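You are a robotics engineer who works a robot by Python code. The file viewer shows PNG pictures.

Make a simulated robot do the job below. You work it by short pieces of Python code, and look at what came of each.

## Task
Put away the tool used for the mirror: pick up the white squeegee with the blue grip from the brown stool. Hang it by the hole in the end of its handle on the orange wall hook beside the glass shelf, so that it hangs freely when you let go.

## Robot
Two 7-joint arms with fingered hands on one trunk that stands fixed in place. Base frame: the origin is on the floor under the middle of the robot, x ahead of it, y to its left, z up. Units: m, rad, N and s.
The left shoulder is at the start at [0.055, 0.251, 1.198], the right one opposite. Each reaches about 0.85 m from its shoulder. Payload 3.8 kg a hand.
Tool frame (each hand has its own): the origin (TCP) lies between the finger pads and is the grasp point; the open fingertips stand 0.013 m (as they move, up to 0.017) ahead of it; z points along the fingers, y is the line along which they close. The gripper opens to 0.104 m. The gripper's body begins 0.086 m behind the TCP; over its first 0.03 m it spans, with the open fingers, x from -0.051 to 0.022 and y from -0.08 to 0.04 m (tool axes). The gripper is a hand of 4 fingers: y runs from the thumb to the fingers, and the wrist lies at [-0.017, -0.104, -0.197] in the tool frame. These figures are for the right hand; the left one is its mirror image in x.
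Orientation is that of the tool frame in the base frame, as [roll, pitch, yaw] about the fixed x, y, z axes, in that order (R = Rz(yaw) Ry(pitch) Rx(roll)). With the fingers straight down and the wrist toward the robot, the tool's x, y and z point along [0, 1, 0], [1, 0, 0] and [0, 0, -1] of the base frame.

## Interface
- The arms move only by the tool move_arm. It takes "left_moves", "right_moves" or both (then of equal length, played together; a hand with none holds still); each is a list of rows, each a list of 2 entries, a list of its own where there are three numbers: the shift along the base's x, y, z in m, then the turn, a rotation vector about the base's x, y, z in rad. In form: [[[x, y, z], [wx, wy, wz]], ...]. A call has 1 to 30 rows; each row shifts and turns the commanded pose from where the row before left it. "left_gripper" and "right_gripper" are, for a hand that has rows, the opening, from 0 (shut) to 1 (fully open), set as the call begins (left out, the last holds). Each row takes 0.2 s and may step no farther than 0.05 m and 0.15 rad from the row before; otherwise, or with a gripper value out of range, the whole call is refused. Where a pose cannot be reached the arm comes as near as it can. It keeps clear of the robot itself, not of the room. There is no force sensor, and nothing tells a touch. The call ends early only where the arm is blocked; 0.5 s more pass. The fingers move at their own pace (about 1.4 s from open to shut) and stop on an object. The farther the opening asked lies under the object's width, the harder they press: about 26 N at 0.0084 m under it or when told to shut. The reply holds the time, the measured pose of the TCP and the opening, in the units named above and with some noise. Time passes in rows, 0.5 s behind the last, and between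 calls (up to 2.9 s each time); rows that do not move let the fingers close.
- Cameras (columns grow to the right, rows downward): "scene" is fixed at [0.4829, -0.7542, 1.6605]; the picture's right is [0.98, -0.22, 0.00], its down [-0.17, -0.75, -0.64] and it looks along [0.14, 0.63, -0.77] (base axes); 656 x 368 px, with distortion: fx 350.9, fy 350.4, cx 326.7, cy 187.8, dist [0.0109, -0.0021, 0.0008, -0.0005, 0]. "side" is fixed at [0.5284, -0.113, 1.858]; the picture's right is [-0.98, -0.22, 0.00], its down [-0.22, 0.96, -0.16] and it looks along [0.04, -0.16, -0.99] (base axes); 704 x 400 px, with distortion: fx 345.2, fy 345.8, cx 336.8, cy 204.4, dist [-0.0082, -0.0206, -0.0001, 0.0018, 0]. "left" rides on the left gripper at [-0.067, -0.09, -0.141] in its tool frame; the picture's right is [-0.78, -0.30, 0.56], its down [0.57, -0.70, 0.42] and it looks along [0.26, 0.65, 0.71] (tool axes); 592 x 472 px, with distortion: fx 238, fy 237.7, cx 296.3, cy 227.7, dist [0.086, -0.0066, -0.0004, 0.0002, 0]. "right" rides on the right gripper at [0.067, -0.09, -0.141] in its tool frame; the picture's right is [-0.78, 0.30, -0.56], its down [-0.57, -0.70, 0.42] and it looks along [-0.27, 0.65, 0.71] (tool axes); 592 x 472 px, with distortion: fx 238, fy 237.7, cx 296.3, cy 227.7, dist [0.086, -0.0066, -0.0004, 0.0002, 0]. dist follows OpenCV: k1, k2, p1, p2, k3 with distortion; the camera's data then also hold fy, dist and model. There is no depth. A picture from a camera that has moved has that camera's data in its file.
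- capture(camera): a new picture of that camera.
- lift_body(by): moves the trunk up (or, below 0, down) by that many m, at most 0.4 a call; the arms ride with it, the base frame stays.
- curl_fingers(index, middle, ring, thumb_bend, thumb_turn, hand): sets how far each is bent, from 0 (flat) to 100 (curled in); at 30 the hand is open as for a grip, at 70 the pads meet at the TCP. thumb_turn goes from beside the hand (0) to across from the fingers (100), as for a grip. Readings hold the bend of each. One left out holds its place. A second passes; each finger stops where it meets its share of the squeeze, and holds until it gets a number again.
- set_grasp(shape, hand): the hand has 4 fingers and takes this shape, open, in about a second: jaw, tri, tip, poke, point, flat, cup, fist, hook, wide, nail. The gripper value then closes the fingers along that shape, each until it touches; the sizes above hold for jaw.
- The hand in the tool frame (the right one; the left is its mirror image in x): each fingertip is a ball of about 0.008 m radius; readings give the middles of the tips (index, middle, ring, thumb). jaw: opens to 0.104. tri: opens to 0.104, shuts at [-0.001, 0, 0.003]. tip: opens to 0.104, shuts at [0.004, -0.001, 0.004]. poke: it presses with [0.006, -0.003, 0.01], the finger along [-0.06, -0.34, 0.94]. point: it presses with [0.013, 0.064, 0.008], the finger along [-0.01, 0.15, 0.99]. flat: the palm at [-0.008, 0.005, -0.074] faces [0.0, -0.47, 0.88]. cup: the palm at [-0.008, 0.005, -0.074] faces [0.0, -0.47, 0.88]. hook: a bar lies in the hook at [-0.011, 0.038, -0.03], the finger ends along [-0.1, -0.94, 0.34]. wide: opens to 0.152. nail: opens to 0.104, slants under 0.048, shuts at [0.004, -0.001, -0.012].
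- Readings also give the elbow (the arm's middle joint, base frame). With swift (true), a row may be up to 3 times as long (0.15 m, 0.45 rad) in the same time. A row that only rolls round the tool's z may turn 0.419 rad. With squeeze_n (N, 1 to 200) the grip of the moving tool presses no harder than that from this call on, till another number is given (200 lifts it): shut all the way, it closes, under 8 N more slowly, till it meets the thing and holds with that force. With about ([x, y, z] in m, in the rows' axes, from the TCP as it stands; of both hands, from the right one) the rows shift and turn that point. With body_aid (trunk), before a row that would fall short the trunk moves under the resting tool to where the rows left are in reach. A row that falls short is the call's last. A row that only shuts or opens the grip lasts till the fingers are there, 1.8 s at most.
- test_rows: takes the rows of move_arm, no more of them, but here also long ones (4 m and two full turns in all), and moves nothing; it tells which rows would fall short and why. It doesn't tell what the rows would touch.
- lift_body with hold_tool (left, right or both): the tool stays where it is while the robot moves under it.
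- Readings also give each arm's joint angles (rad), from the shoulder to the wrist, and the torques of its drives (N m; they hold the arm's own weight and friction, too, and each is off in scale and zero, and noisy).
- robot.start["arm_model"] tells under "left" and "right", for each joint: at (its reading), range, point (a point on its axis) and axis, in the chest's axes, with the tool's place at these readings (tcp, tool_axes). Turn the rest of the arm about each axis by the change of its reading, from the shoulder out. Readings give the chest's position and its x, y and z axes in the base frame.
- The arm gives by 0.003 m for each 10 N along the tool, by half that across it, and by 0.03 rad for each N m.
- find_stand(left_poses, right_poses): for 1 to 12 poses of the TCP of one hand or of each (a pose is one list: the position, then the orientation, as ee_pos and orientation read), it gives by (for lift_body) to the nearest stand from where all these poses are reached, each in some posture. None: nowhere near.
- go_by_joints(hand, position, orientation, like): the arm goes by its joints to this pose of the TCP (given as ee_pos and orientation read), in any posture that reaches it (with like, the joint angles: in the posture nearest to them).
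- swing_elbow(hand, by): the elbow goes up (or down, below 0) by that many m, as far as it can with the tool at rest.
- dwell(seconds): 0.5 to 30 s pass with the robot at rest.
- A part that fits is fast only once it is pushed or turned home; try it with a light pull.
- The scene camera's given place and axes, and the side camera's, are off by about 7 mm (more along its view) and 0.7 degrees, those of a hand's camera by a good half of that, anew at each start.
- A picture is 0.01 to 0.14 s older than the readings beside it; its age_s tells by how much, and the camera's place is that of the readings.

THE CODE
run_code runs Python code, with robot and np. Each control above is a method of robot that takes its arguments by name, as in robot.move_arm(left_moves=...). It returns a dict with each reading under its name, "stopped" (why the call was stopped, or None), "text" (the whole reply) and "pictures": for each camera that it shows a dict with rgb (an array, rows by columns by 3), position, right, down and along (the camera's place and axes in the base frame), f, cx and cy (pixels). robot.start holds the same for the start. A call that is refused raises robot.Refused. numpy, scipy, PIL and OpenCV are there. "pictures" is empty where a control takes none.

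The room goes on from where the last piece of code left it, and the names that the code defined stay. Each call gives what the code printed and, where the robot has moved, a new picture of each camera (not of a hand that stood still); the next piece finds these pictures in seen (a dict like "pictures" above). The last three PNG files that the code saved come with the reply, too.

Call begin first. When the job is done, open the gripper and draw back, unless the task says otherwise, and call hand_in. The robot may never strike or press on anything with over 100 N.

Request:
begin()

```text
The code runs in /workdir/runs/start0.
time_s: 0.0
left_ee_pos: [0.5097, 0.0881, 1.204]
left_orientation: [-3.14, -0.001, 1.571]
left_gripper_width: 0.1038
left_shape: jaw
left_bend: [30.0, 30.0, 30.0, 30.0, 98.0]
left_fingertips: [[-0.0121, 0.0595, 0.0025], [0.0111, 0.0598, 0.0038], [0.0347, 0.0609, 0.0], [0.0002, -0.0598, 0.0009]]
left_joint angles: [1.709, 0.375, -0.953, 1.82, 1.07, -2.016, 1.152]
left_joint torques: [14.72, 1.2, 5.98, 0.24, -0.42, 0.29, -0.29]
left_elbow: [0.3618, 0.344, 1.229]
right_ee_pos: [0.4194, -0.4068, 1.2344]
right_orientation: [-3.14, -0.002, 1.572]
right_gripper_width: 0.1036
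right_shape: jaw
right_bend: [30.0, 30.0, 30.0, 30.0, 98.0]
right_fingertips: [[0.0116, 0.0594, 0.0026], [-0.0113, 0.0599, 0.0041], [-0.0354, 0.0592, 0.0001], [-0.0005, -0.0609, 0.0012]]
right_joint angles: [0.288, 1.972, 0.323, 1.988, 1.847, -1.286, 0.531]
right_joint torques: [5.92, 9.85, 6.16, -4.0, -0.22, 0.69, 0.02]
right_elbow: [0.0556, -0.5432, 1.3368]
trunk travel left (down, up): [-0.35, 0.406]
chest position: [0.0378, -0.001, 1.1987]
chest axes: [[0.9955, -0.0001, -0.0951], [0.0002, 1.0, 0.001], [0.0951, -0.001, 0.9955]]
at 0 s; pictures: scene, right, left, side
```

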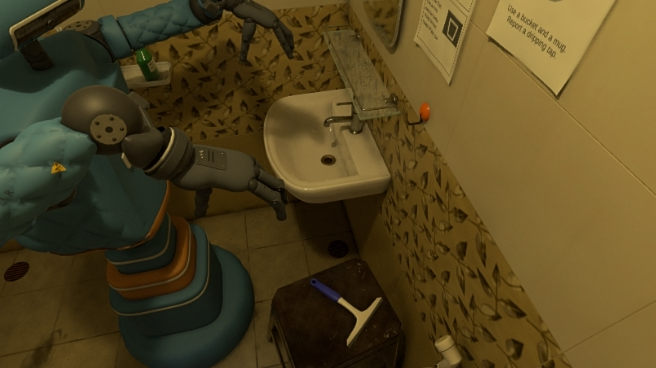

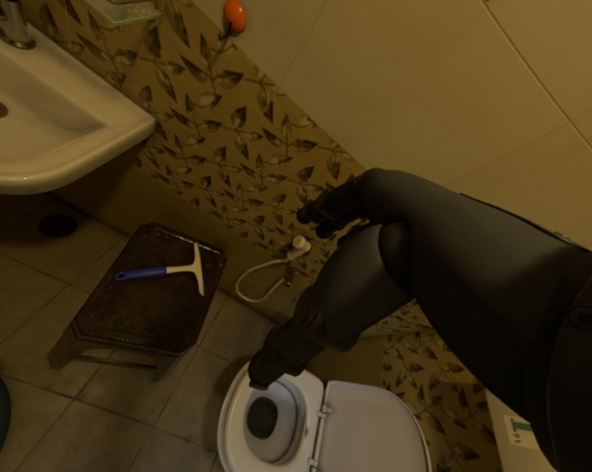

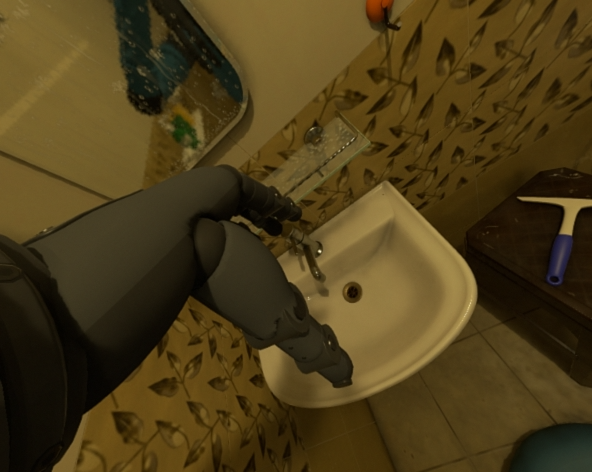

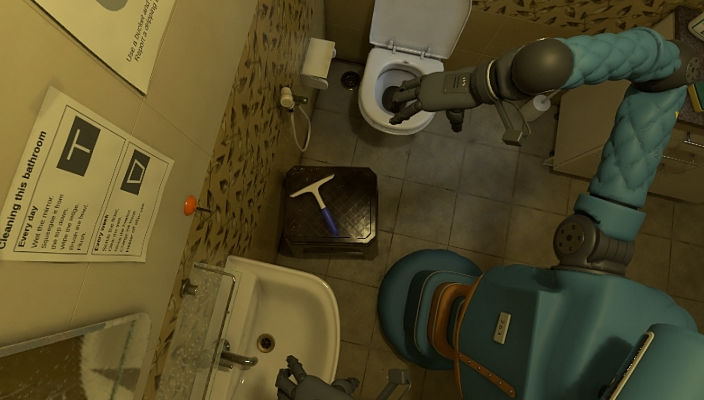

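```python
import numpy as np, cv2, json
from PIL import Image
from scipy.spatial.transform import Rotation as Rot
S=robot.start
print(S.keys())
for k,p in S['pictures'].items():
    print(k,{a:(b if a!='rgb' else b.shape) for a,b in p.items()})
print(S['arm_model'])
def crop(p,c,r,s,name,gain=1.0):
    im=Image.fromarray(np.clip(p['rgb'].astype(float)*gain,0,255).astype(np.uint8))
    if np.isscalar(r): r=(r,r)
    box=(int(c[0]-r[0]),int(c[1]-r[1]),int(c[0]+r[0]),int(c[1]+r[1]))
    im=im.crop(box).resize((int((box[2]-box[0])*s),int((box[3]-box[1])*s)),Image.BICUBIC)
    if name: im.save(name)
    return im
def mosaic(ims,name):
    W=sum(i.width for i in ims);H=max(i.height for i in ims)
    o=Image.new('RGB',(W,H));x=0
    for i in ims: o.paste(i,(x,0));x+=i.width
    o.save(name)
P=S['pictures']
mosaic([crop(P['scene'],(420,115),25,10,None,1.5),crop(P['side'],(197,207),25,10,None,1.5)],'a.png')
mosaic([crop(P['right'],(232,25),25,10,None,1.5),crop(P['left'],(382,20),25,10,None,1.5)],'b.png')
mosaic([crop(P['scene'],(345,310),50,6,None,1.5),crop(P['side'],(320,205),50,6,None,1.5)],'c.png')
```

```text
dict_keys(['stopped', 'text', 'time_s', 'left_ee_pos', 'left_orientation', 'left_gripper_width', 'left_shape', 'left_bend', 'left_fingertips', 'left_joint angles', 'left_joint torques', 'left_elbow', 'right_ee_pos', 'right_orientation', 'right_gripper_width', 'right_shape', 'right_bend', 'right_fingertips', 'right_joint angles', 'right_joint torques', 'right_elbow', 'trunk travel left (down, up)', 'chest position', 'chest axes', 'pictures', 'arm_model'])
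scene {'position': array([ 0.4829, -0.7542,  1.6605]), 'right': array([ 0.9751, -0.2216,  0.    ]), 'down': array([-0.1696, -0.7464, -0.6435]), 'along': array([ 0.1426,  0.6275, -0.7655]), 'f': 350.9, 'cx': 326.7, 'cy': 187.8, 'fy': 350.4, 'dist': array([ 0.0109, -0.0021,  0.0008, -0.0005,  0.    ]), 'model': 'radial', 'age_s': 0.024, 'rgb': (368, 656, 3)}
right {'position': array([ 0.3277, -0.341 ,  1.3759]), 'right': array([ 0.2978, -0.7762,  0.5557]), 'down': array([-0.7018, -0.5726, -0.4238]), 'along': array([ 0.6471, -0.2639, -0.7153]), 'f': 238.0, 'cx': 296.3, 'cy': 227.7, 'fy': 237.7, 'dist': array([ 0.086 , -0.0066, -0.0004,  0.0002,  0.    ]), 'model': 'radial', 'age_s': 0.047, 'rgb': (472, 592, 3)}
left {'position': array([0.4193, 0.0207, 1.3451]), 'right': array([-0.2972, -0.7744, -0.5585]), 'down': array([-0.7021,  0.5737, -0.4218]), 'along': array([ 0.6472,  0.2668, -0.7142]), 'f': 238.0, 'cx': 296.3, 'cy': 227.7, 'fy': 237.7, 'dist': array([ 0.086 , -0.0066, -0.0004,  0.0002,  0.    ]), 'model': 'radial', 'age_s': 0.019, 'rgb': (472, 592, 3)}
side {'position': array([ 0.5284, -0.113 ,  1.858 ]), 'right': array([-0.9752, -0.2213,  0.    ]), 'down': array([-0.2185,  0.9628, -0.159 ]), 'along': array([ 0.0352, -0.1551, -0.9873]), 'f': 345.2, 'cx': 336.8, 'cy': 204.4, 'fy': 345.8, 'dist': array([-0.0082, -0.0206, -0.0001,  0.0018,  0.    ]), 'model': 'radial', 'age_s': 0.039, 'rgb': (400, 704, 3)}
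{'left': {'at': [1.70815, 0.37507, -0.95225, 1.82038, 1.06919, -2.01516, 1.15279], 'range': [[-1.15192, 2.96706], [-0.40143, 2.56563], [-2.56563, 2.56563], [0.03491, 2.51327], [-2.86234, 2.86234], [-2.00713, 2.00713], [-3.00197, 3.00197]], 'point': [[0.0164, 0.1829, 0.0004], [0.0164, 0.2519, 0.0004], [0.1055, 0.2873, 0.0129], [0.3198, 0.3476, 0.0605], [0.3459, 0.2741, 0.1225], [0.3418, 0.1072, 0.237], [0.379, 0.1072, 0.1964]], 'axis': [[-0.0001, -1.0, 0.001], [-0.1399, 0.001, 0.9902], [-0.9213, -0.3664, -0.1298], [0.3243, -0.5403, -0.7765], [0.0199, 0.8245, -0.5654], [-0.6733, -0.407, -0.6173], [-0.6759, 0.0003, 0.737]], 'slides': [False, False, False, False, False, False, False], 'tcp': [0.4647, 0.0903, 0.0514], 'tool_axes': [[-0.0007, 1.0, -0.001], [0.9954, 0.0008, 0.0962], [0.0962, -0.0009, -0.9954]]}, 'right': {'at': [0.28815, 1.97275, 0.32358, 1.98793, 1.84621, -1.28666, 0.53128], 'range': [[-1.15192, 2.96706], [-0.40143, 2.56563], [-2.56563, 2.56563], [0.03491, 2.51327], [-2.86234, 2.86234], [-2.00713, 2.00713], [-3.00197, 3.00197]], 'point': [[0.0164, -0.1804, 0.0008], [0.0163, -0.2494, 0.0009], [0.0055, -0.3384, 0.0372], [0.0045, -0.5423, 0.1383], [0.0874, -0.5193, 0.1887], [0.2491, -0.4208, 0.2601], [0.2863, -0.4208, 0.2196]], 'axis': [[-0.0001, -1.0, 0.001], [-0.9579, -0.0002, -0.287], [-0.1124, -0.9199, 0.3757], [-0.555, 0.3718, 0.7442], [0.7991, 0.4869, 0.3527], [0.3734, -0.8617, 0.3436], [0.6763, -0.0006, -0.7366]], 'slides': [False, False, False, False, False, False, False], 'tcp': [0.3721, -0.4041, 0.0746], 'tool_axes': [[-0.0002, 1.0, -0.001], [0.9953, 0.0003, 0.0969], [0.0969, -0.001, -0.9953]]}}
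at 0 s; pictures: a.png, b.png, c.png
```

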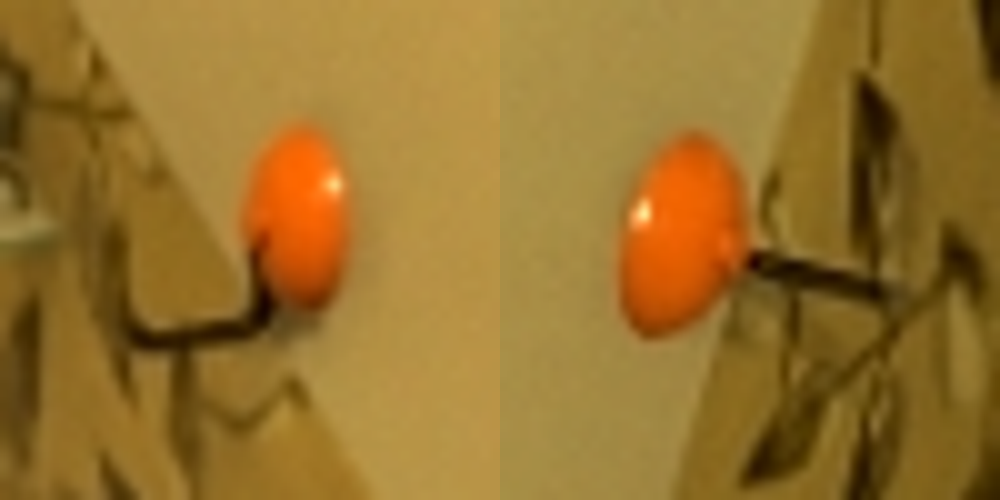

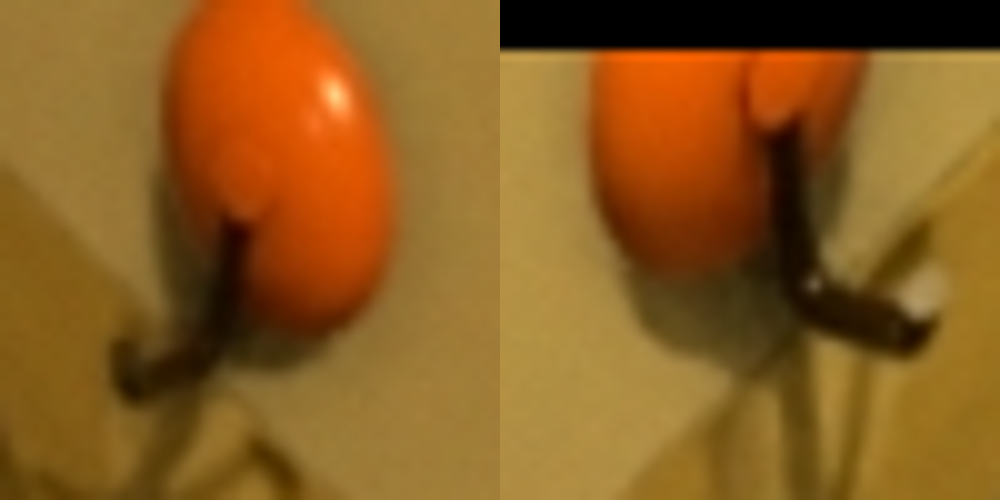

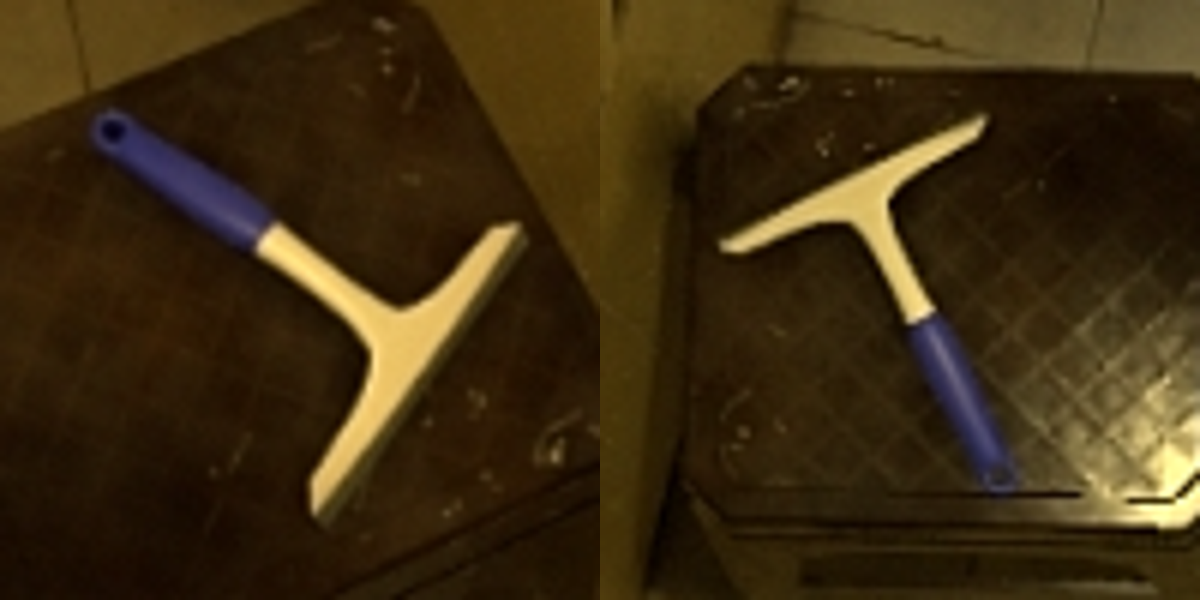

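```python
def KD(p):
    return np.array([[p['f'],0,p['cx']],[0,p.get('fy',p['f']),p['cy']],[0,0,1.]]),np.array(p['dist'],float)
def camR(p):
    R=np.array([p['right'],p['down'],p['along']],float).T
    u,s,vt=np.linalg.svd(R);return u@vt
def ray(p,uv):
    K,D=KD(p)
    n=cv2.undistortPointsIter(np.array([[uv]],float),K,D,None,None,(3,100,1e-9))[0,0]
    d=camR(p)@np.array([n[0],n[1],1]);return np.array(p['position'],float),d/np.linalg.norm(d)
def proj(p,X):
    K,D=KD(p);X=np.atleast_2d(X).astype(float)
    Xc=(X-p['position'])@camR(p)
    return cv2.projectPoints(Xc,np.zeros(3),np.zeros(3),K,D)[0][:,0]
def tri(obs):
    A=np.zeros((3,3));b=np.zeros(3)
    rs=[ray(p,uv) for p,uv in obs]
    for o,d in rs:
        M=np.eye(3)-np.outer(d,d);A+=M;b+=M@o
    X=np.linalg.solve(A,b)
    return X,[round(float(np.linalg.norm(np.cross(X-o,d))),4) for o,d in rs]
def onplane(p,uv,ax,val):
    o,d=ray(p,uv);return o+d*(val-o[ax])/d[ax]
def cp(c,r,s,u,v):
    if np.isscalar(r): r=(r,r)
    return (int(c[0]-r[0])+u/s-0.5,int(c[1]-r[1])+v/s-0.5)
np.set_printoptions(precision=4,suppress=True)
sc,sd,R_,L_=P['scene'],P['side'],P['right'],P['left']
print('hole',tri([(sc,cp((345,310),50,6,113,131)),(sd,cp((320,205),50,6,397,476)),(R_,(120,276)),(L_,(555,279))]))
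print('junction',tri([(sc,cp((345,310),50,6,267,240)),(sd,cp((320,205),50,6,320,317)),(R_,(166,270)),(L_,(565,235))]))
print('tipA',tri([(sc,cp((345,310),50,6,515,226)),(sd,cp((320,205),50,6,123,246)),(R_,(196,245)),(L_,(518,198))]))
print('tipB',tri([(sc,cp((345,310),50,6,314,510)),(sd,cp((320,205),50,6,386,118)),(R_,(202,295))]))
print('hook bend',tri([(sc,cp((420,115),25,10,258,322)),(sd,cp((197,207),25,10,255,262)),(R_,cp((232,25),25,10,205,355)),(L_,cp((382,20),25,10,305,300))]))
print('hook front bend',tri([(sc,cp((420,115),25,10,138,340)),(sd,cp((197,207),25,10,380,293)),(R_,cp((232,25),25,10,132,385)),(L_,cp((382,20),25,10,410,338))]))
print('hook tip',tri([(sc,cp((420,115),25,10,118,300)),(sd,cp((197,207),25,10,395,297)),(R_,cp((232,25),25,10,128,335)),(L_,cp((382,20),25,10,425,285))]))
print('hook plate',tri([(sc,cp((420,115),25,10,300,215)),(sd,cp((197,207),25,10,180,235)),(R_,cp((232,25),25,10,280,160))]))
print('shelf corner',tri([(sc,(360,120)),(sd,(238,274)),(R_,(113,27)),(L_,(371,144))]))
print('sink corner',tri([(sc,(390,178)),(sd,(229,256)),(R_,(154,121)),(L_,(386,182))]))
for k in P: Image.fromarray(np.clip(P[k]['rgb']*1.5,0,255).astype(np.uint8)).resize((P[k]['rgb'].shape[1]*2,P[k]['rgb'].shape[0]*2),Image.BICUBIC).save(k+'.png')
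```

```text
hole (array([ 0.5514, -0.2158,  0.5081]), [0.0058, 0.0064, 0.0063, 0.0079])
junction (array([ 0.6232, -0.3035,  0.5177]), [0.0044, 0.0052, 0.0062, 0.0065])
tipA (array([ 0.7633, -0.3239,  0.4998]), [0.0068, 0.0058, 0.0101, 0.0057])
tipB (array([ 0.6154, -0.4434,  0.4935]), [0.0041, 0.0024, 0.0047])
hook bend (array([ 0.8473, -0.1583,  1.1212]), [0.0015, 0.0039, 0.0012, 0.0038])
hook front bend (array([ 0.818 , -0.158 ,  1.1215]), [0.0019, 0.0044, 0.0003, 0.0035])
hook tip (array([ 0.8106, -0.1573,  1.1317]), [0.0002, 0.0043, 0.0006, 0.0039])
hook plate (array([ 0.8532, -0.1563,  1.1505]), [0.0016, 0.0014, 0.0018])
shelf corner (array([ 0.7382, -0.0387,  1.0514]), [0.0013, 0.0082, 0.0029, 0.0084])
sink corner (array([ 0.8495, -0.057 ,  0.806 ]), [0.0033, 0.0047, 0.0024, 0.0053])
at 0 s; pictures: right.png, left.png, side.png
```

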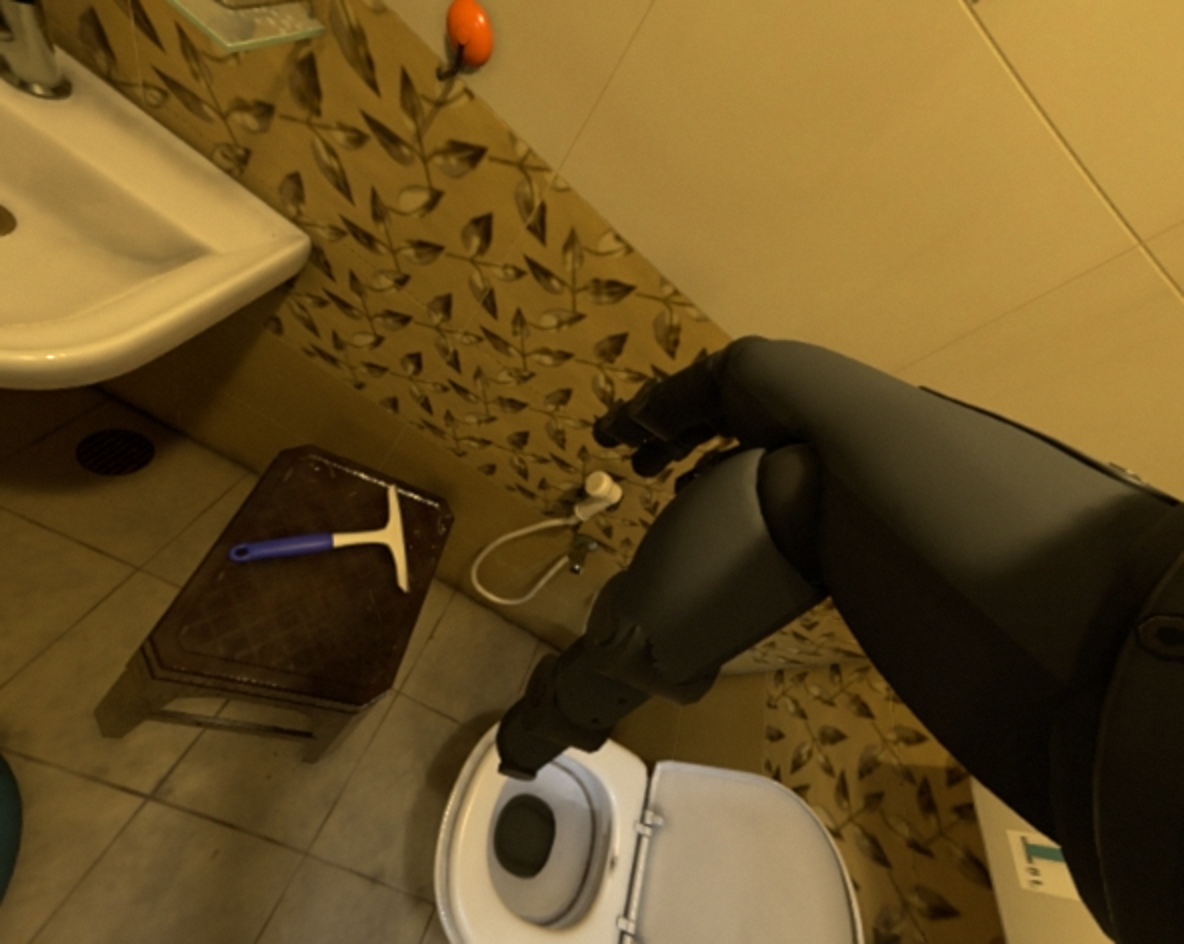

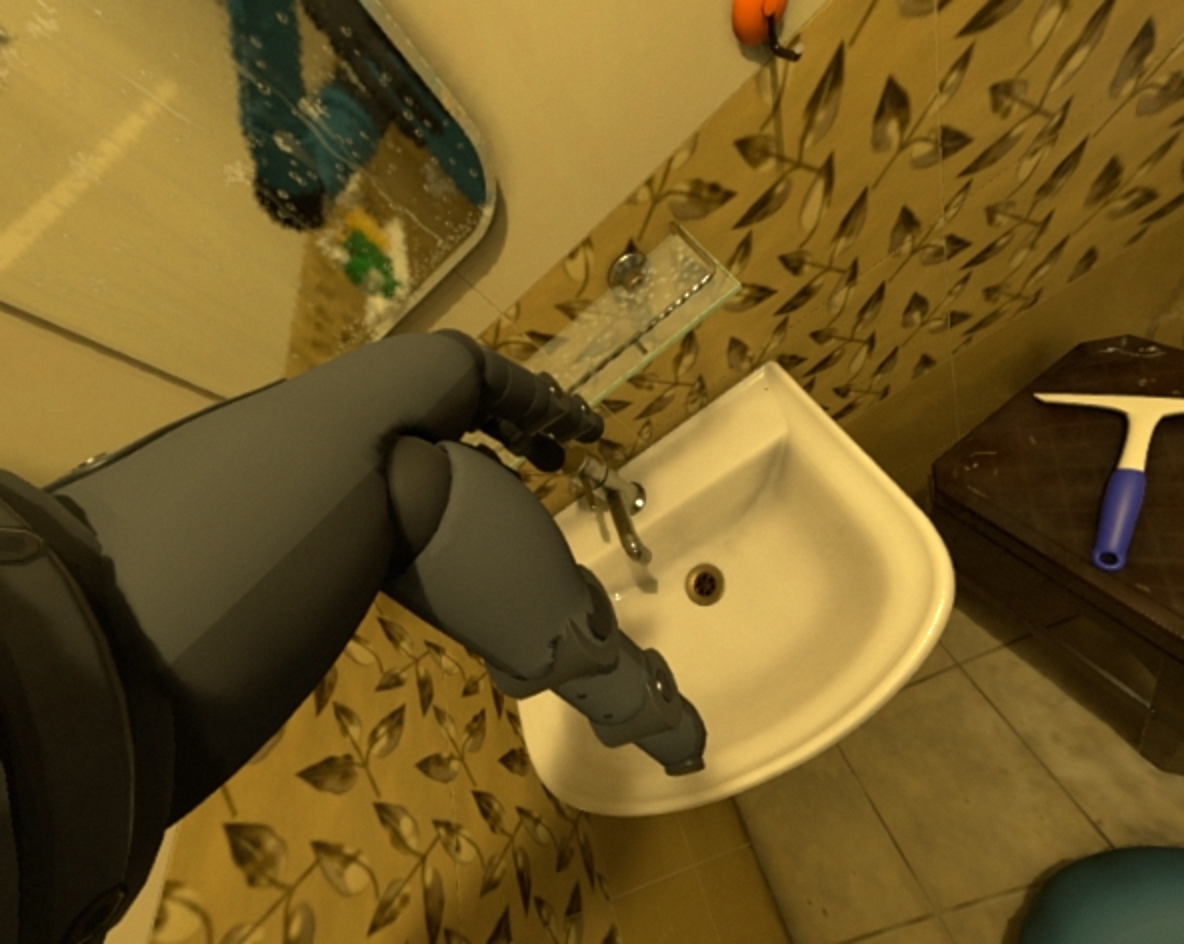

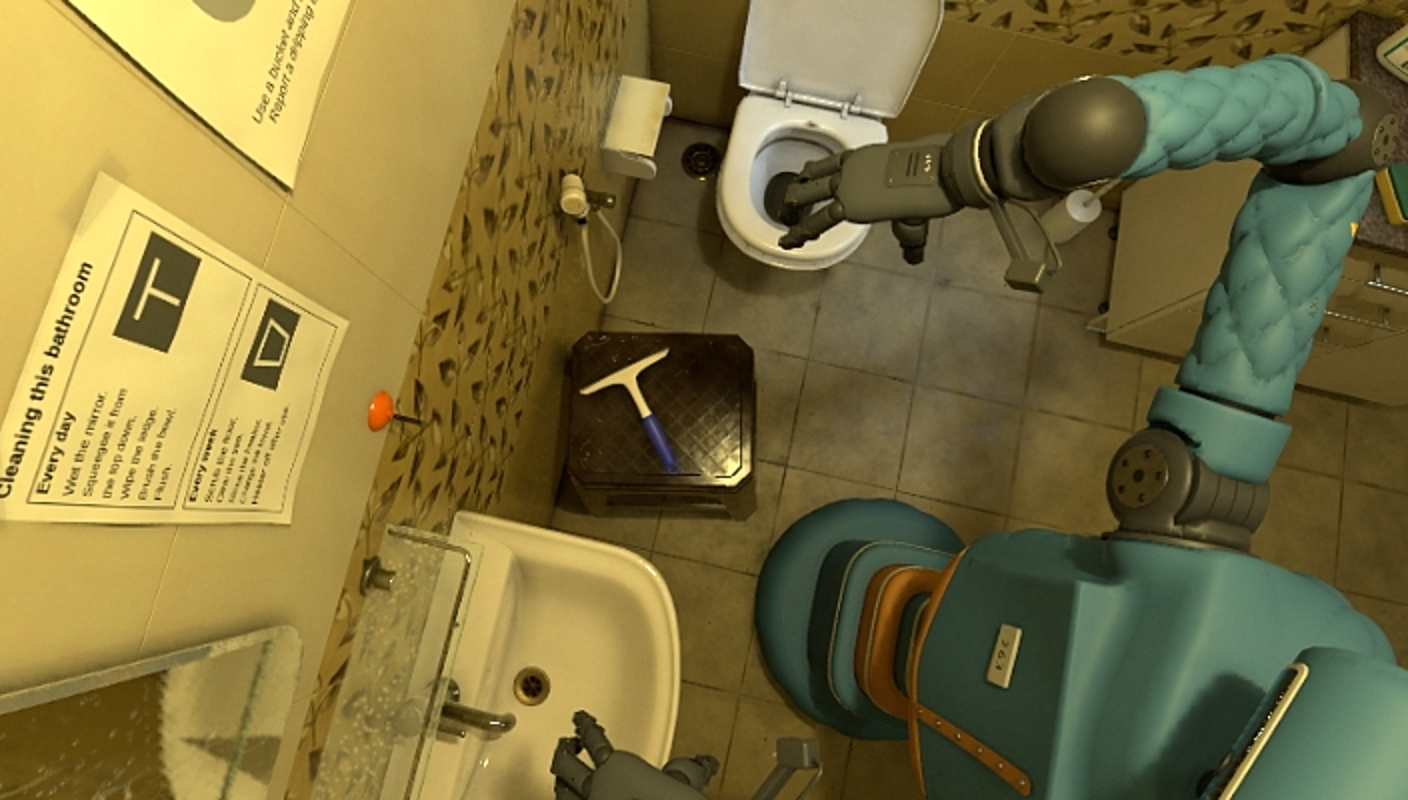

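```python
last=dict(S)
def pose(h,r=None):
    r=r or last
    return np.array(r[h+'_ee_pos'],float),Rot.from_euler('xyz',r[h+'_orientation']).as_matrix()
def rows_between(p0,R0,p1,R1,step=0.03,astep=0.1,nmin=1):
    d=np.array(p1,float)-p0;w=Rot.from_matrix(R1@R0.T).as_rotvec()
    n=int(max(nmin,np.ceil(np.linalg.norm(d)/step),np.ceil(np.linalg.norm(w)/astep)))
    return [[(d/n).tolist(),(w/n).tolist()] for _ in range(n)]
def eul(R): return Rot.from_matrix(R).as_euler('xyz').tolist()
def Rxz(x,z):
    z=np.array(z,float);z/=np.linalg.norm(z);x=np.array(x,float);x-=z*(x@z);x/=np.linalg.norm(x)
    return np.array([x,np.cross(z,x),z]).T
Rh=Rxz([0,0,1],[1,0,0])
u=np.array([-0.635,0.772,0]);Rg=Rxz(u,[0,0,-1])
p0,R0=pose('right')
r=robot.test_rows(right_moves=rows_between(p0,R0,[0.66,-0.2,1.06],Rh));print(r['text'])
r=robot.test_rows(right_moves=rows_between(p0,R0,[0.66,-0.2,1.06],Rh,0.045,0.14)+rows_between(np.array([0.66,-0.2,1.06]),Rh,[0.835,-0.157,1.04],Rh));print(r['text'])
print(robot.find_stand(right_poses=[[0.6,-0.275,0.5]+eul(Rg),[0.6,-0.275,0.65]+eul(Rg)])['text'])
print(robot.find_stand(right_poses=[[0.835,-0.157,1.04]+eul(Rh),[0.7,-0.157,1.04]+eul(Rh)])['text'])
```

```text
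right hand would fall short: row 15, 16, 17, 18, 19, 20, 21 (row 15: joint 1, 7 at its end (1 is at the shoulder); short by 0.004 m and 0.017 rad; another posture of the arm reaches the last pose; with body_aid the robot looks for a place from which the rows are in reach)
right fingertips at the last pose, as now bent (base frame): [[0.662, -0.259, 1.074], [0.663, -0.26, 1.051], [0.659, -0.259, 1.027], [0.661, -0.14, 1.063]]
right hand would fall short: row 11, 12, 13, 14, 15, 17, 19, 21 (row 11: joint 1, 7 at its end (1 is at the shoulder); short by 0.011 m and 0.07 rad; the last pose is in reach with the trunk moved by -0.15 m; with body_aid the robot looks for a place from which the rows are in reach)
right fingertips at the last pose, as now bent (base frame): [[0.836, -0.215, 1.054], [0.837, -0.216, 1.031], [0.833, -0.215, 1.007], [0.834, -0.096, 1.042]]
by: -0.3
solution.py:74: UserWarning: Gimbal lock detected. Setting third angle to zero since it is not possible to uniquely determine all angles.
by: -0.3
at 0 s; pictures: scene, side
```

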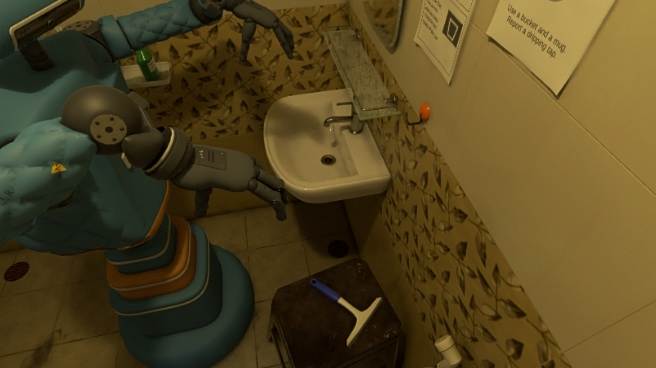

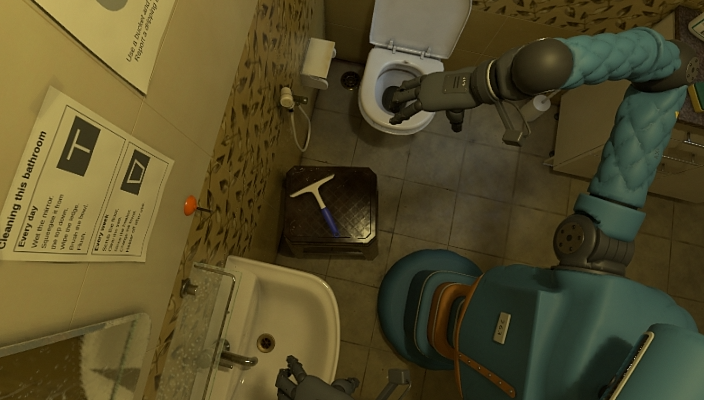

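```python
log=[]
def upd(r,show=True):
    global last
    for k,v in r.items():
        if k not in('pictures',): last[k]=v
    if show:
        print('stopped:',r.get('stopped'))
        for h in('left','right'):
            if h+'_ee_pos' in r: print(h,r[h+'_ee_pos'],r[h+'_orientation'],'w',r[h+'_gripper_width'],'q',r[h+'_joint angles'],'el',r[h+'_elbow'])
        print('chest',r.get('chest position'),r.get('chest axes'),r.get('trunk travel left (down, up)'))
    return r
print('sink front',onplane(sd,(340,330),2,0.81),onplane(sd,(325,280),2,0.81))
r=upd(robot.lift_body(by=-0.15,hold_tool='left'));print(r['text'])
```

```text
sink front [0.4751 0.0807 0.81  ] [ 0.5498 -0.0483  0.81  ]
stopped: None
left [0.5078, 0.0881, 1.2064] [-3.14, -0.001, 1.571] w 0.1038 q [2.344, 0.353, -1.084, 1.536, 1.45, -2.018, 1.131] el [0.361, 0.3395, 1.2166]
right [0.4182, -0.4066, 1.0855] [-3.14, -0.002, 1.572] w 0.1036 q [0.691, 1.84, 0.241, 2.101, 1.826, -1.482, 0.576] el [0.0879, -0.5612, 1.1406]
chest [0.0877, -0.0007, 1.0488] [[0.9739, 0.0002, -0.227], [0.0, 1.0, 0.001], [0.227, -0.001, 0.9739]] [-0.2, 0.556]
time_s: 3.0
left_ee_pos: [0.5078, 0.0881, 1.2064]
left_orientation: [-3.14, -0.001, 1.571]
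left_gripper_width: 0.1038
left_shape: jaw
left_bend: [30.0, 30.0, 30.0, 30.0, 98.0]
left_fingertips: [[-0.0121, 0.0595, 0.0025], [0.0111, 0.0598, 0.0038], [0.0347, 0.0609, 0.0], [0.0002, -0.0598, 0.0009]]
left_joint angles: [2.344, 0.353, -1.084, 1.536, 1.45, -2.018, 1.131]
left_joint torques: [11.83, 1.56, 5.52, -0.57, -0.61, 0.41, -0.22]
left_elbow: [0.361, 0.3395, 1.2166]
right_ee_pos: [0.4182, -0.4066, 1.0855]
right_orientation: [-3.14, -0.002, 1.572]
right_gripper_width: 0.1036
right_shape: jaw
right_bend: [30.0, 30.0, 30.0, 30.0, 98.0]
right_fingertips: [[0.0116, 0.0594, 0.0026], [-0.0113, 0.0599, 0.0041], [-0.034, 0.0598, -0.0002], [-0.0005, -0.0609, 0.0012]]
right_joint angles: [0.691, 1.84, 0.241, 2.101, 1.826, -1.482, 0.576]
right_joint torques: [4.9, 9.01, 5.33, -3.73, -0.37, 0.59, -0.02]
right_elbow: [0.0879, -0.5612, 1.1406]
trunk travel left (down, up): [-0.2, 0.556]
chest position: [0.0877, -0.0007, 1.0488]
chest axes: [[0.9739, 0.0002, -0.227], [0.0, 1.0, 0.001], [0.227, -0.001, 0.9739]]
at 3 s; pictures: scene, right, side
```

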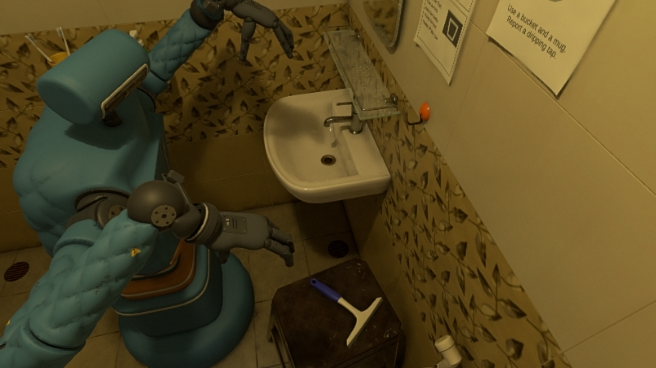

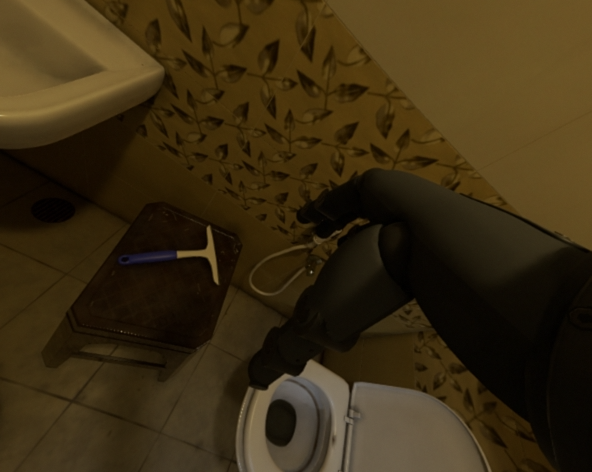

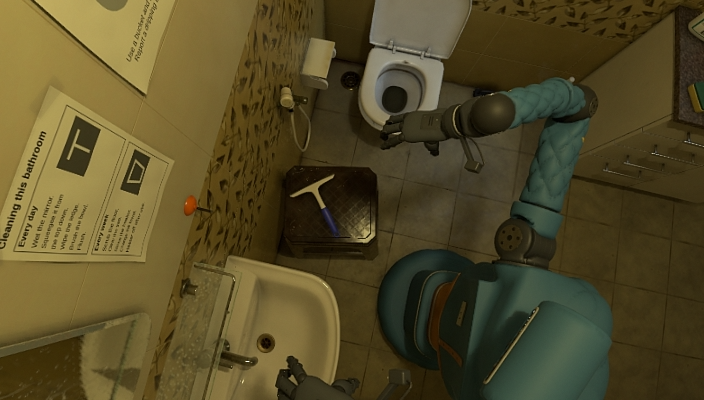

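```python
from scipy.optimize import least_squares
import warnings;warnings.filterwarnings('ignore')
AM=S['arm_model']
def fk_chest(h,q):
    m=AM[h];R=np.eye(3);t=np.zeros(3);pts=[]
    for i in range(7):
        a=np.array(m['axis'][i]);a/=np.linalg.norm(a);p=np.array(m['point'][i])
        pts.append(R@p+t)
        Ri=Rot.from_rotvec(a*(q[i]-m['at'][i])).as_matrix()
        t=R@(p-Ri@p)+t;R=R@Ri
    return R@np.array(m['tcp'])+t,R@np.array(m['tool_axes']).T,np.array(pts)
def chest(r=None):
    r=r or last
    return np.array(r['chest position']),np.array(r['chest axes']).T
def fk(h,q,ch=None):
    c,C=ch or chest();p,R,pts=fk_chest(h,q);return C@p+c,C@R,pts@C.T+c
def chest_at(z):
    x=np.interp(z,[0.85,0.9,1.0488,1.1987],[0.175,0.15,0.0877,0.0378]);a=np.interp(z,[0.85,0.9,1.0488,1.1987],[0.44,0.385,0.229,0.095])
    return np.array([x,0,z]),Rot.from_rotvec([0,a,0]).as_matrix()
def ik(h,p,R,ch,q0,wq=0.0):
    rg=np.array(AM[h]['range']);mid=rg.mean(1);half=(rg[:,1]-rg[:,0])/2
    def f(q):
        pp,RR,_=fk(h,q,ch)
        return np.r_[(pp-p)*10,Rot.from_matrix(RR@R.T).as_rotvec()*3,0.03*((q-mid)/half)**3,wq*(q-q0)]
    s=least_squares(f,np.clip(q0,rg[:,0]+1e-3,rg[:,1]-1e-3),bounds=(rg[:,0],rg[:,1]),max_nfev=60)
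    return s.x,np.linalg.norm(s.fun[:6])
print(fk('right',last['right_joint angles'])[:2])
rng=np.random.default_rng(0)
def allik(h,p,R,ch,n=10):
    rg=np.array(AM[h]['range']);out=[]
    for i in range(n):
        q,e=ik(h,np.array(p),R,ch,rng.uniform(rg[:,0],rg[:,1]))
        if e<0.02 and not any(np.abs(q-o).max()<0.25 for o in out):
            out.append(q);print('  ',q.round(2),'el',fk(h,q,ch)[2][3].round(2),round(e,3))
    return out
for z in(1.0488,0.95,0.9):
    print(z,'hang');allik('right',[0.835,-0.157,1.04],Rh,chest_at(z))
    print(z,'grasp');allik('right',[0.6,-0.275,0.5],Rg,chest_at(z))
```

```text
(array([ 0.4154, -0.4044,  1.0894]), array([[ 0.0001,  1.    ,  0.0011],
       [ 1.    , -0.0001,  0.0003],
       [ 0.0003,  0.0011, -1.    ]]))
1.0488 hang
   [ 1.31 -0.12 -0.55  1.02  2.2   1.27 -0.46] el [ 0.4  -0.2   0.92] 0.0
   [ 2.05  0.04 -2.2   1.02 -2.61  1.45  0.36] el [ 0.42 -0.24  1.11] 0.0
   [ 1.99  0.08 -2.05  1.02  0.39 -1.48 -2.86] el [ 0.42 -0.25  1.09] 0.0
1.0488 grasp
   [ 0.74  0.59 -0.78  1.09  1.21 -0.67 -0.64] el [ 0.26 -0.41  0.81] 0.0
   [ 0.67  0.52 -0.59  1.09 -2.04  0.76  2.44] el [ 0.25 -0.39  0.8 ] 0.0
   [ 1.37  0.65 -2.11  1.09 -0.57  0.13  2.05] el [ 0.35 -0.42  0.92] 0.001
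0.95 hang
   [ 1.52 -0.08 -0.57  1.25 -0.8  -1.45  2.44] el [ 0.45 -0.21  0.85] 0.0
   [ 2.38  0.14 -2.11  1.25 -2.53  1.55  0.25] el [ 0.44 -0.27  1.08] 0.0
0.95 grasp
   [ 0.54  0.47 -0.16  1.62 -2.32  1.19  2.59] el [ 0.23 -0.39  0.67] 0.001
   [ 1.86 -0.34  2.36  1.62 -0.84 -1.18 -2.39] el [ 0.45 -0.16  0.91] 0.001
   [ 0.87  0.9  -0.91  1.62  1.1  -0.74 -0.18] el [ 0.27 -0.49  0.77] 0.0
   [ 1.93 -0.26  2.49  1.62  2.24  1.09  0.67] el [ 0.46 -0.18  0.93] 0.001
   [ 1.79  0.9  -2.24  1.62 -2.08  0.19 -2.69] el [ 0.36 -0.49  0.9 ] 0.001
   [ 1.97  0.77 -2.57  1.62  2.86  0.08 -1.17] el [ 0.39 -0.46  0.94] 0.011
0.9 hang
   [ 1.62 -0.14 -0.46  1.31  2.29  1.47 -0.86] el [ 0.47 -0.19  0.82] 0.0
   [ 2.51  0.18 -2.04  1.31 -2.51  1.59  0.16] el [ 0.45 -0.28  1.05] 0.0
   [ 1.77  0.06 -0.81  1.31 -0.51 -1.65  2.5 ] el [ 0.49 -0.25  0.86] 0.0
0.9 grasp
   [ 1.76  1.08 -1.97  1.82 -2.02  0.42 -2.85] el [ 0.34 -0.52  0.85] 0.001
   [ 0.59  0.63 -0.23  1.82  0.9  -1.22 -0.36] el [ 0.25 -0.43  0.64] 0.001
   [ 2.16 -0.26  2.55  1.82  2.17  1.1   0.6 ] el [ 0.48 -0.18  0.94] 0.001
   [ 0.94  1.02 -0.89  1.82  1.09 -0.81 -0.05] el [ 0.28 -0.51  0.75] 0.0
at 3 s; pictures: none, as the robot has not moved
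```

```python
views=[]
def snap(cams=('right',),tag=''):
    out={}
    for c in cams:
        r=robot.capture(camera=c);upd(r,False)
        p=dict(r['pictures'][c]);p['cam']=c;p['tag']=tag
        if c in('left','right'): p['pose']=pose(c)
        p['id']=len(views);views.append(p);out[c]=p
    return out
CMD={}
def goto(h,p,R,step=0.03,astep=0.1,show=True,test=False,**kw):
    p0,R0=CMD.get(h) or pose(h)
    rows=rows_between(p0,R0,p,R,step,astep)
    if test:
        print(robot.test_rows(**{h+'_moves':rows})['text']);return
    for i in range(0,len(rows),30):
        r=upd(robot.move_arm(**{h+'_moves':rows[i:i+30]},**kw),False)
        if r['stopped']: break
    pm,Rm=pose(h);e=pm-np.array(p);ea=Rot.from_matrix(Rm@R.T).as_rotvec()
    if r['stopped'] or np.linalg.norm(e)>0.008: CMD.pop(h,None);print(r['text'][:400])
    else: CMD[h]=(np.array(p,float),R)
    if show: print(h,'at',pm,'err',e,ea,'w',last[h+'_gripper_width'],'q',last[h+'_joint angles'],'el',last[h+'_elbow'],'chest',last['chest position'],'stop',r['stopped'])
    return r
r=upd(robot.lift_body(by=-0.08))
snap(tag='stool')
goto('right',[0.58,-0.33,0.72],Rg,test=True)
```

```text
stopped: None
left [0.5073, 0.0887, 1.1255] [-3.141, -0.003, 1.571] w 0.1038 q [2.506, 0.393, -1.114, 1.632, 1.562, -2.018, 1.23] el [0.3793, 0.3492, 1.153]
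right [0.4167, -0.406, 1.0076] [3.14, -0.004, 1.568] w 0.1036 q [1.066, 1.721, 0.122, 2.169, 1.819, -1.662, 0.614] el [0.1236, -0.5668, 1.0236]
chest [0.123, -0.0016, 0.9689] [[0.9476, 0.0004, -0.3194], [0.0, 1.0, 0.001], [0.3194, -0.001, 0.9476]] [-0.12, 0.636]
every row is in reach
right fingertips at the last pose, as now bent (base frame): [[0.619, -0.283, 0.716], [0.634, -0.3, 0.715], [0.65, -0.319, 0.719], [0.535, -0.368, 0.718]]
at 5 s; pictures: scene, right, left, side
```

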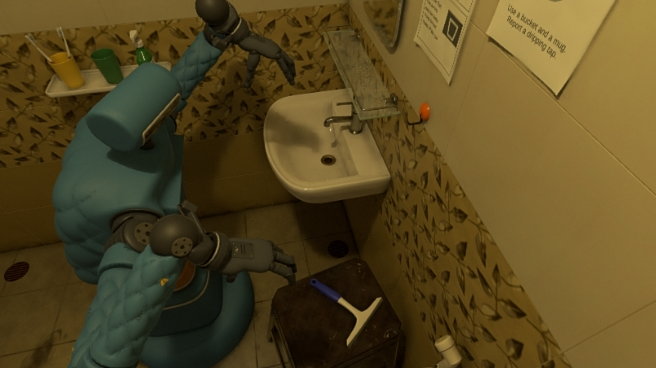

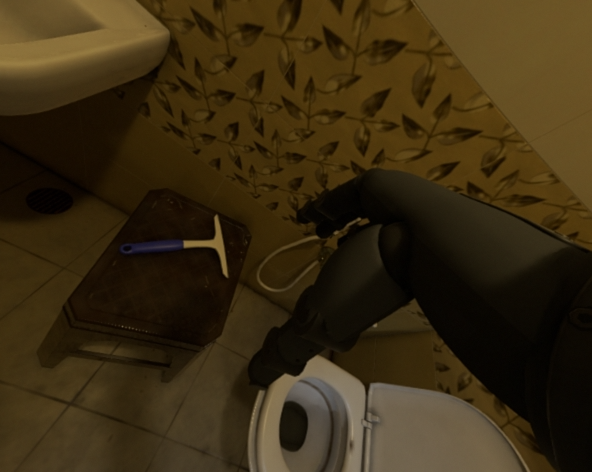

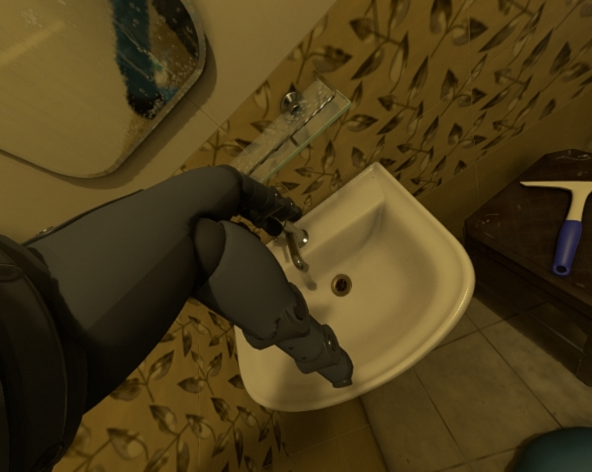

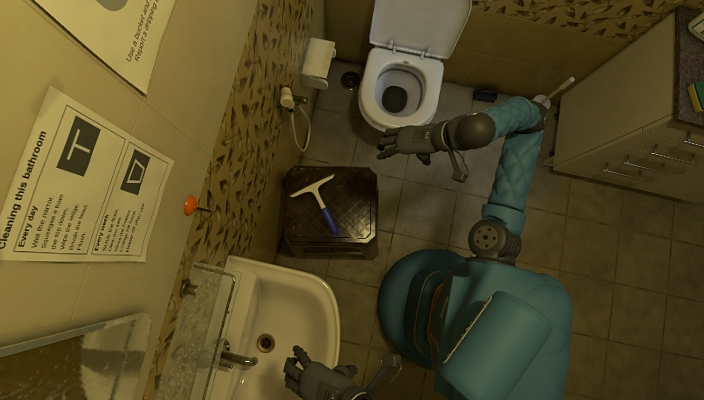

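```python
goto('right',[0.58,-0.33,0.72],Rg);a=snap(tag='stool')['right']
goto('right',[0.66,-0.36,0.62],Rg);b=snap(tag='stool')['right']
goto('right',[0.56,-0.34,0.60],Rg);c=snap(tag='stool')['right']
def big(p,name,s=2,gain=1.8):
    im=Image.fromarray(np.clip(p['rgb']*gain,0,255).astype(np.uint8));im=im.resize((im.width*s,im.height*s),Image.BICUBIC)
    if name: im.save(name)
    return im
big(a,'a.png');big(b,'b.png');big(c,'c.png')
```

```text
right at [ 0.582  -0.33    0.7183] err [ 0.002   0.     -0.0017] [ 0.0002 -0.0019 -0.0001] w 0.1038 q [0.991, 1.175, -0.609, 1.923, 1.388, -1.119, -0.133] el [0.2434, -0.5424, 0.8681] chest [0.1239, -0.0008, 0.9674] stop None
right at [ 0.6616 -0.3613  0.6193] err [ 0.0016 -0.0013 -0.0007] [ 0.0004  0.0011 -0.0001] w 0.1038 q [1.026, 0.913, -0.682, 1.428, 1.354, -1.037, -0.489] el [0.2931, -0.4949, 0.8184] chest [0.1242, -0.0008, 0.9673] stop None
right at [ 0.5613 -0.3393  0.599 ] err [ 0.0013  0.0007 -0.001 ] [-0.0008 -0.0053 -0.0031] w 0.1038 q [0.733, 1.166, -0.67, 1.852, 1.285, -0.829, -0.23] el [0.2145, -0.5369, 0.8423] chest [0.1224, -0.0001, 0.9689] stop None
at 11 s; pictures: scene, right, side, a.png, b.png, c.png
```

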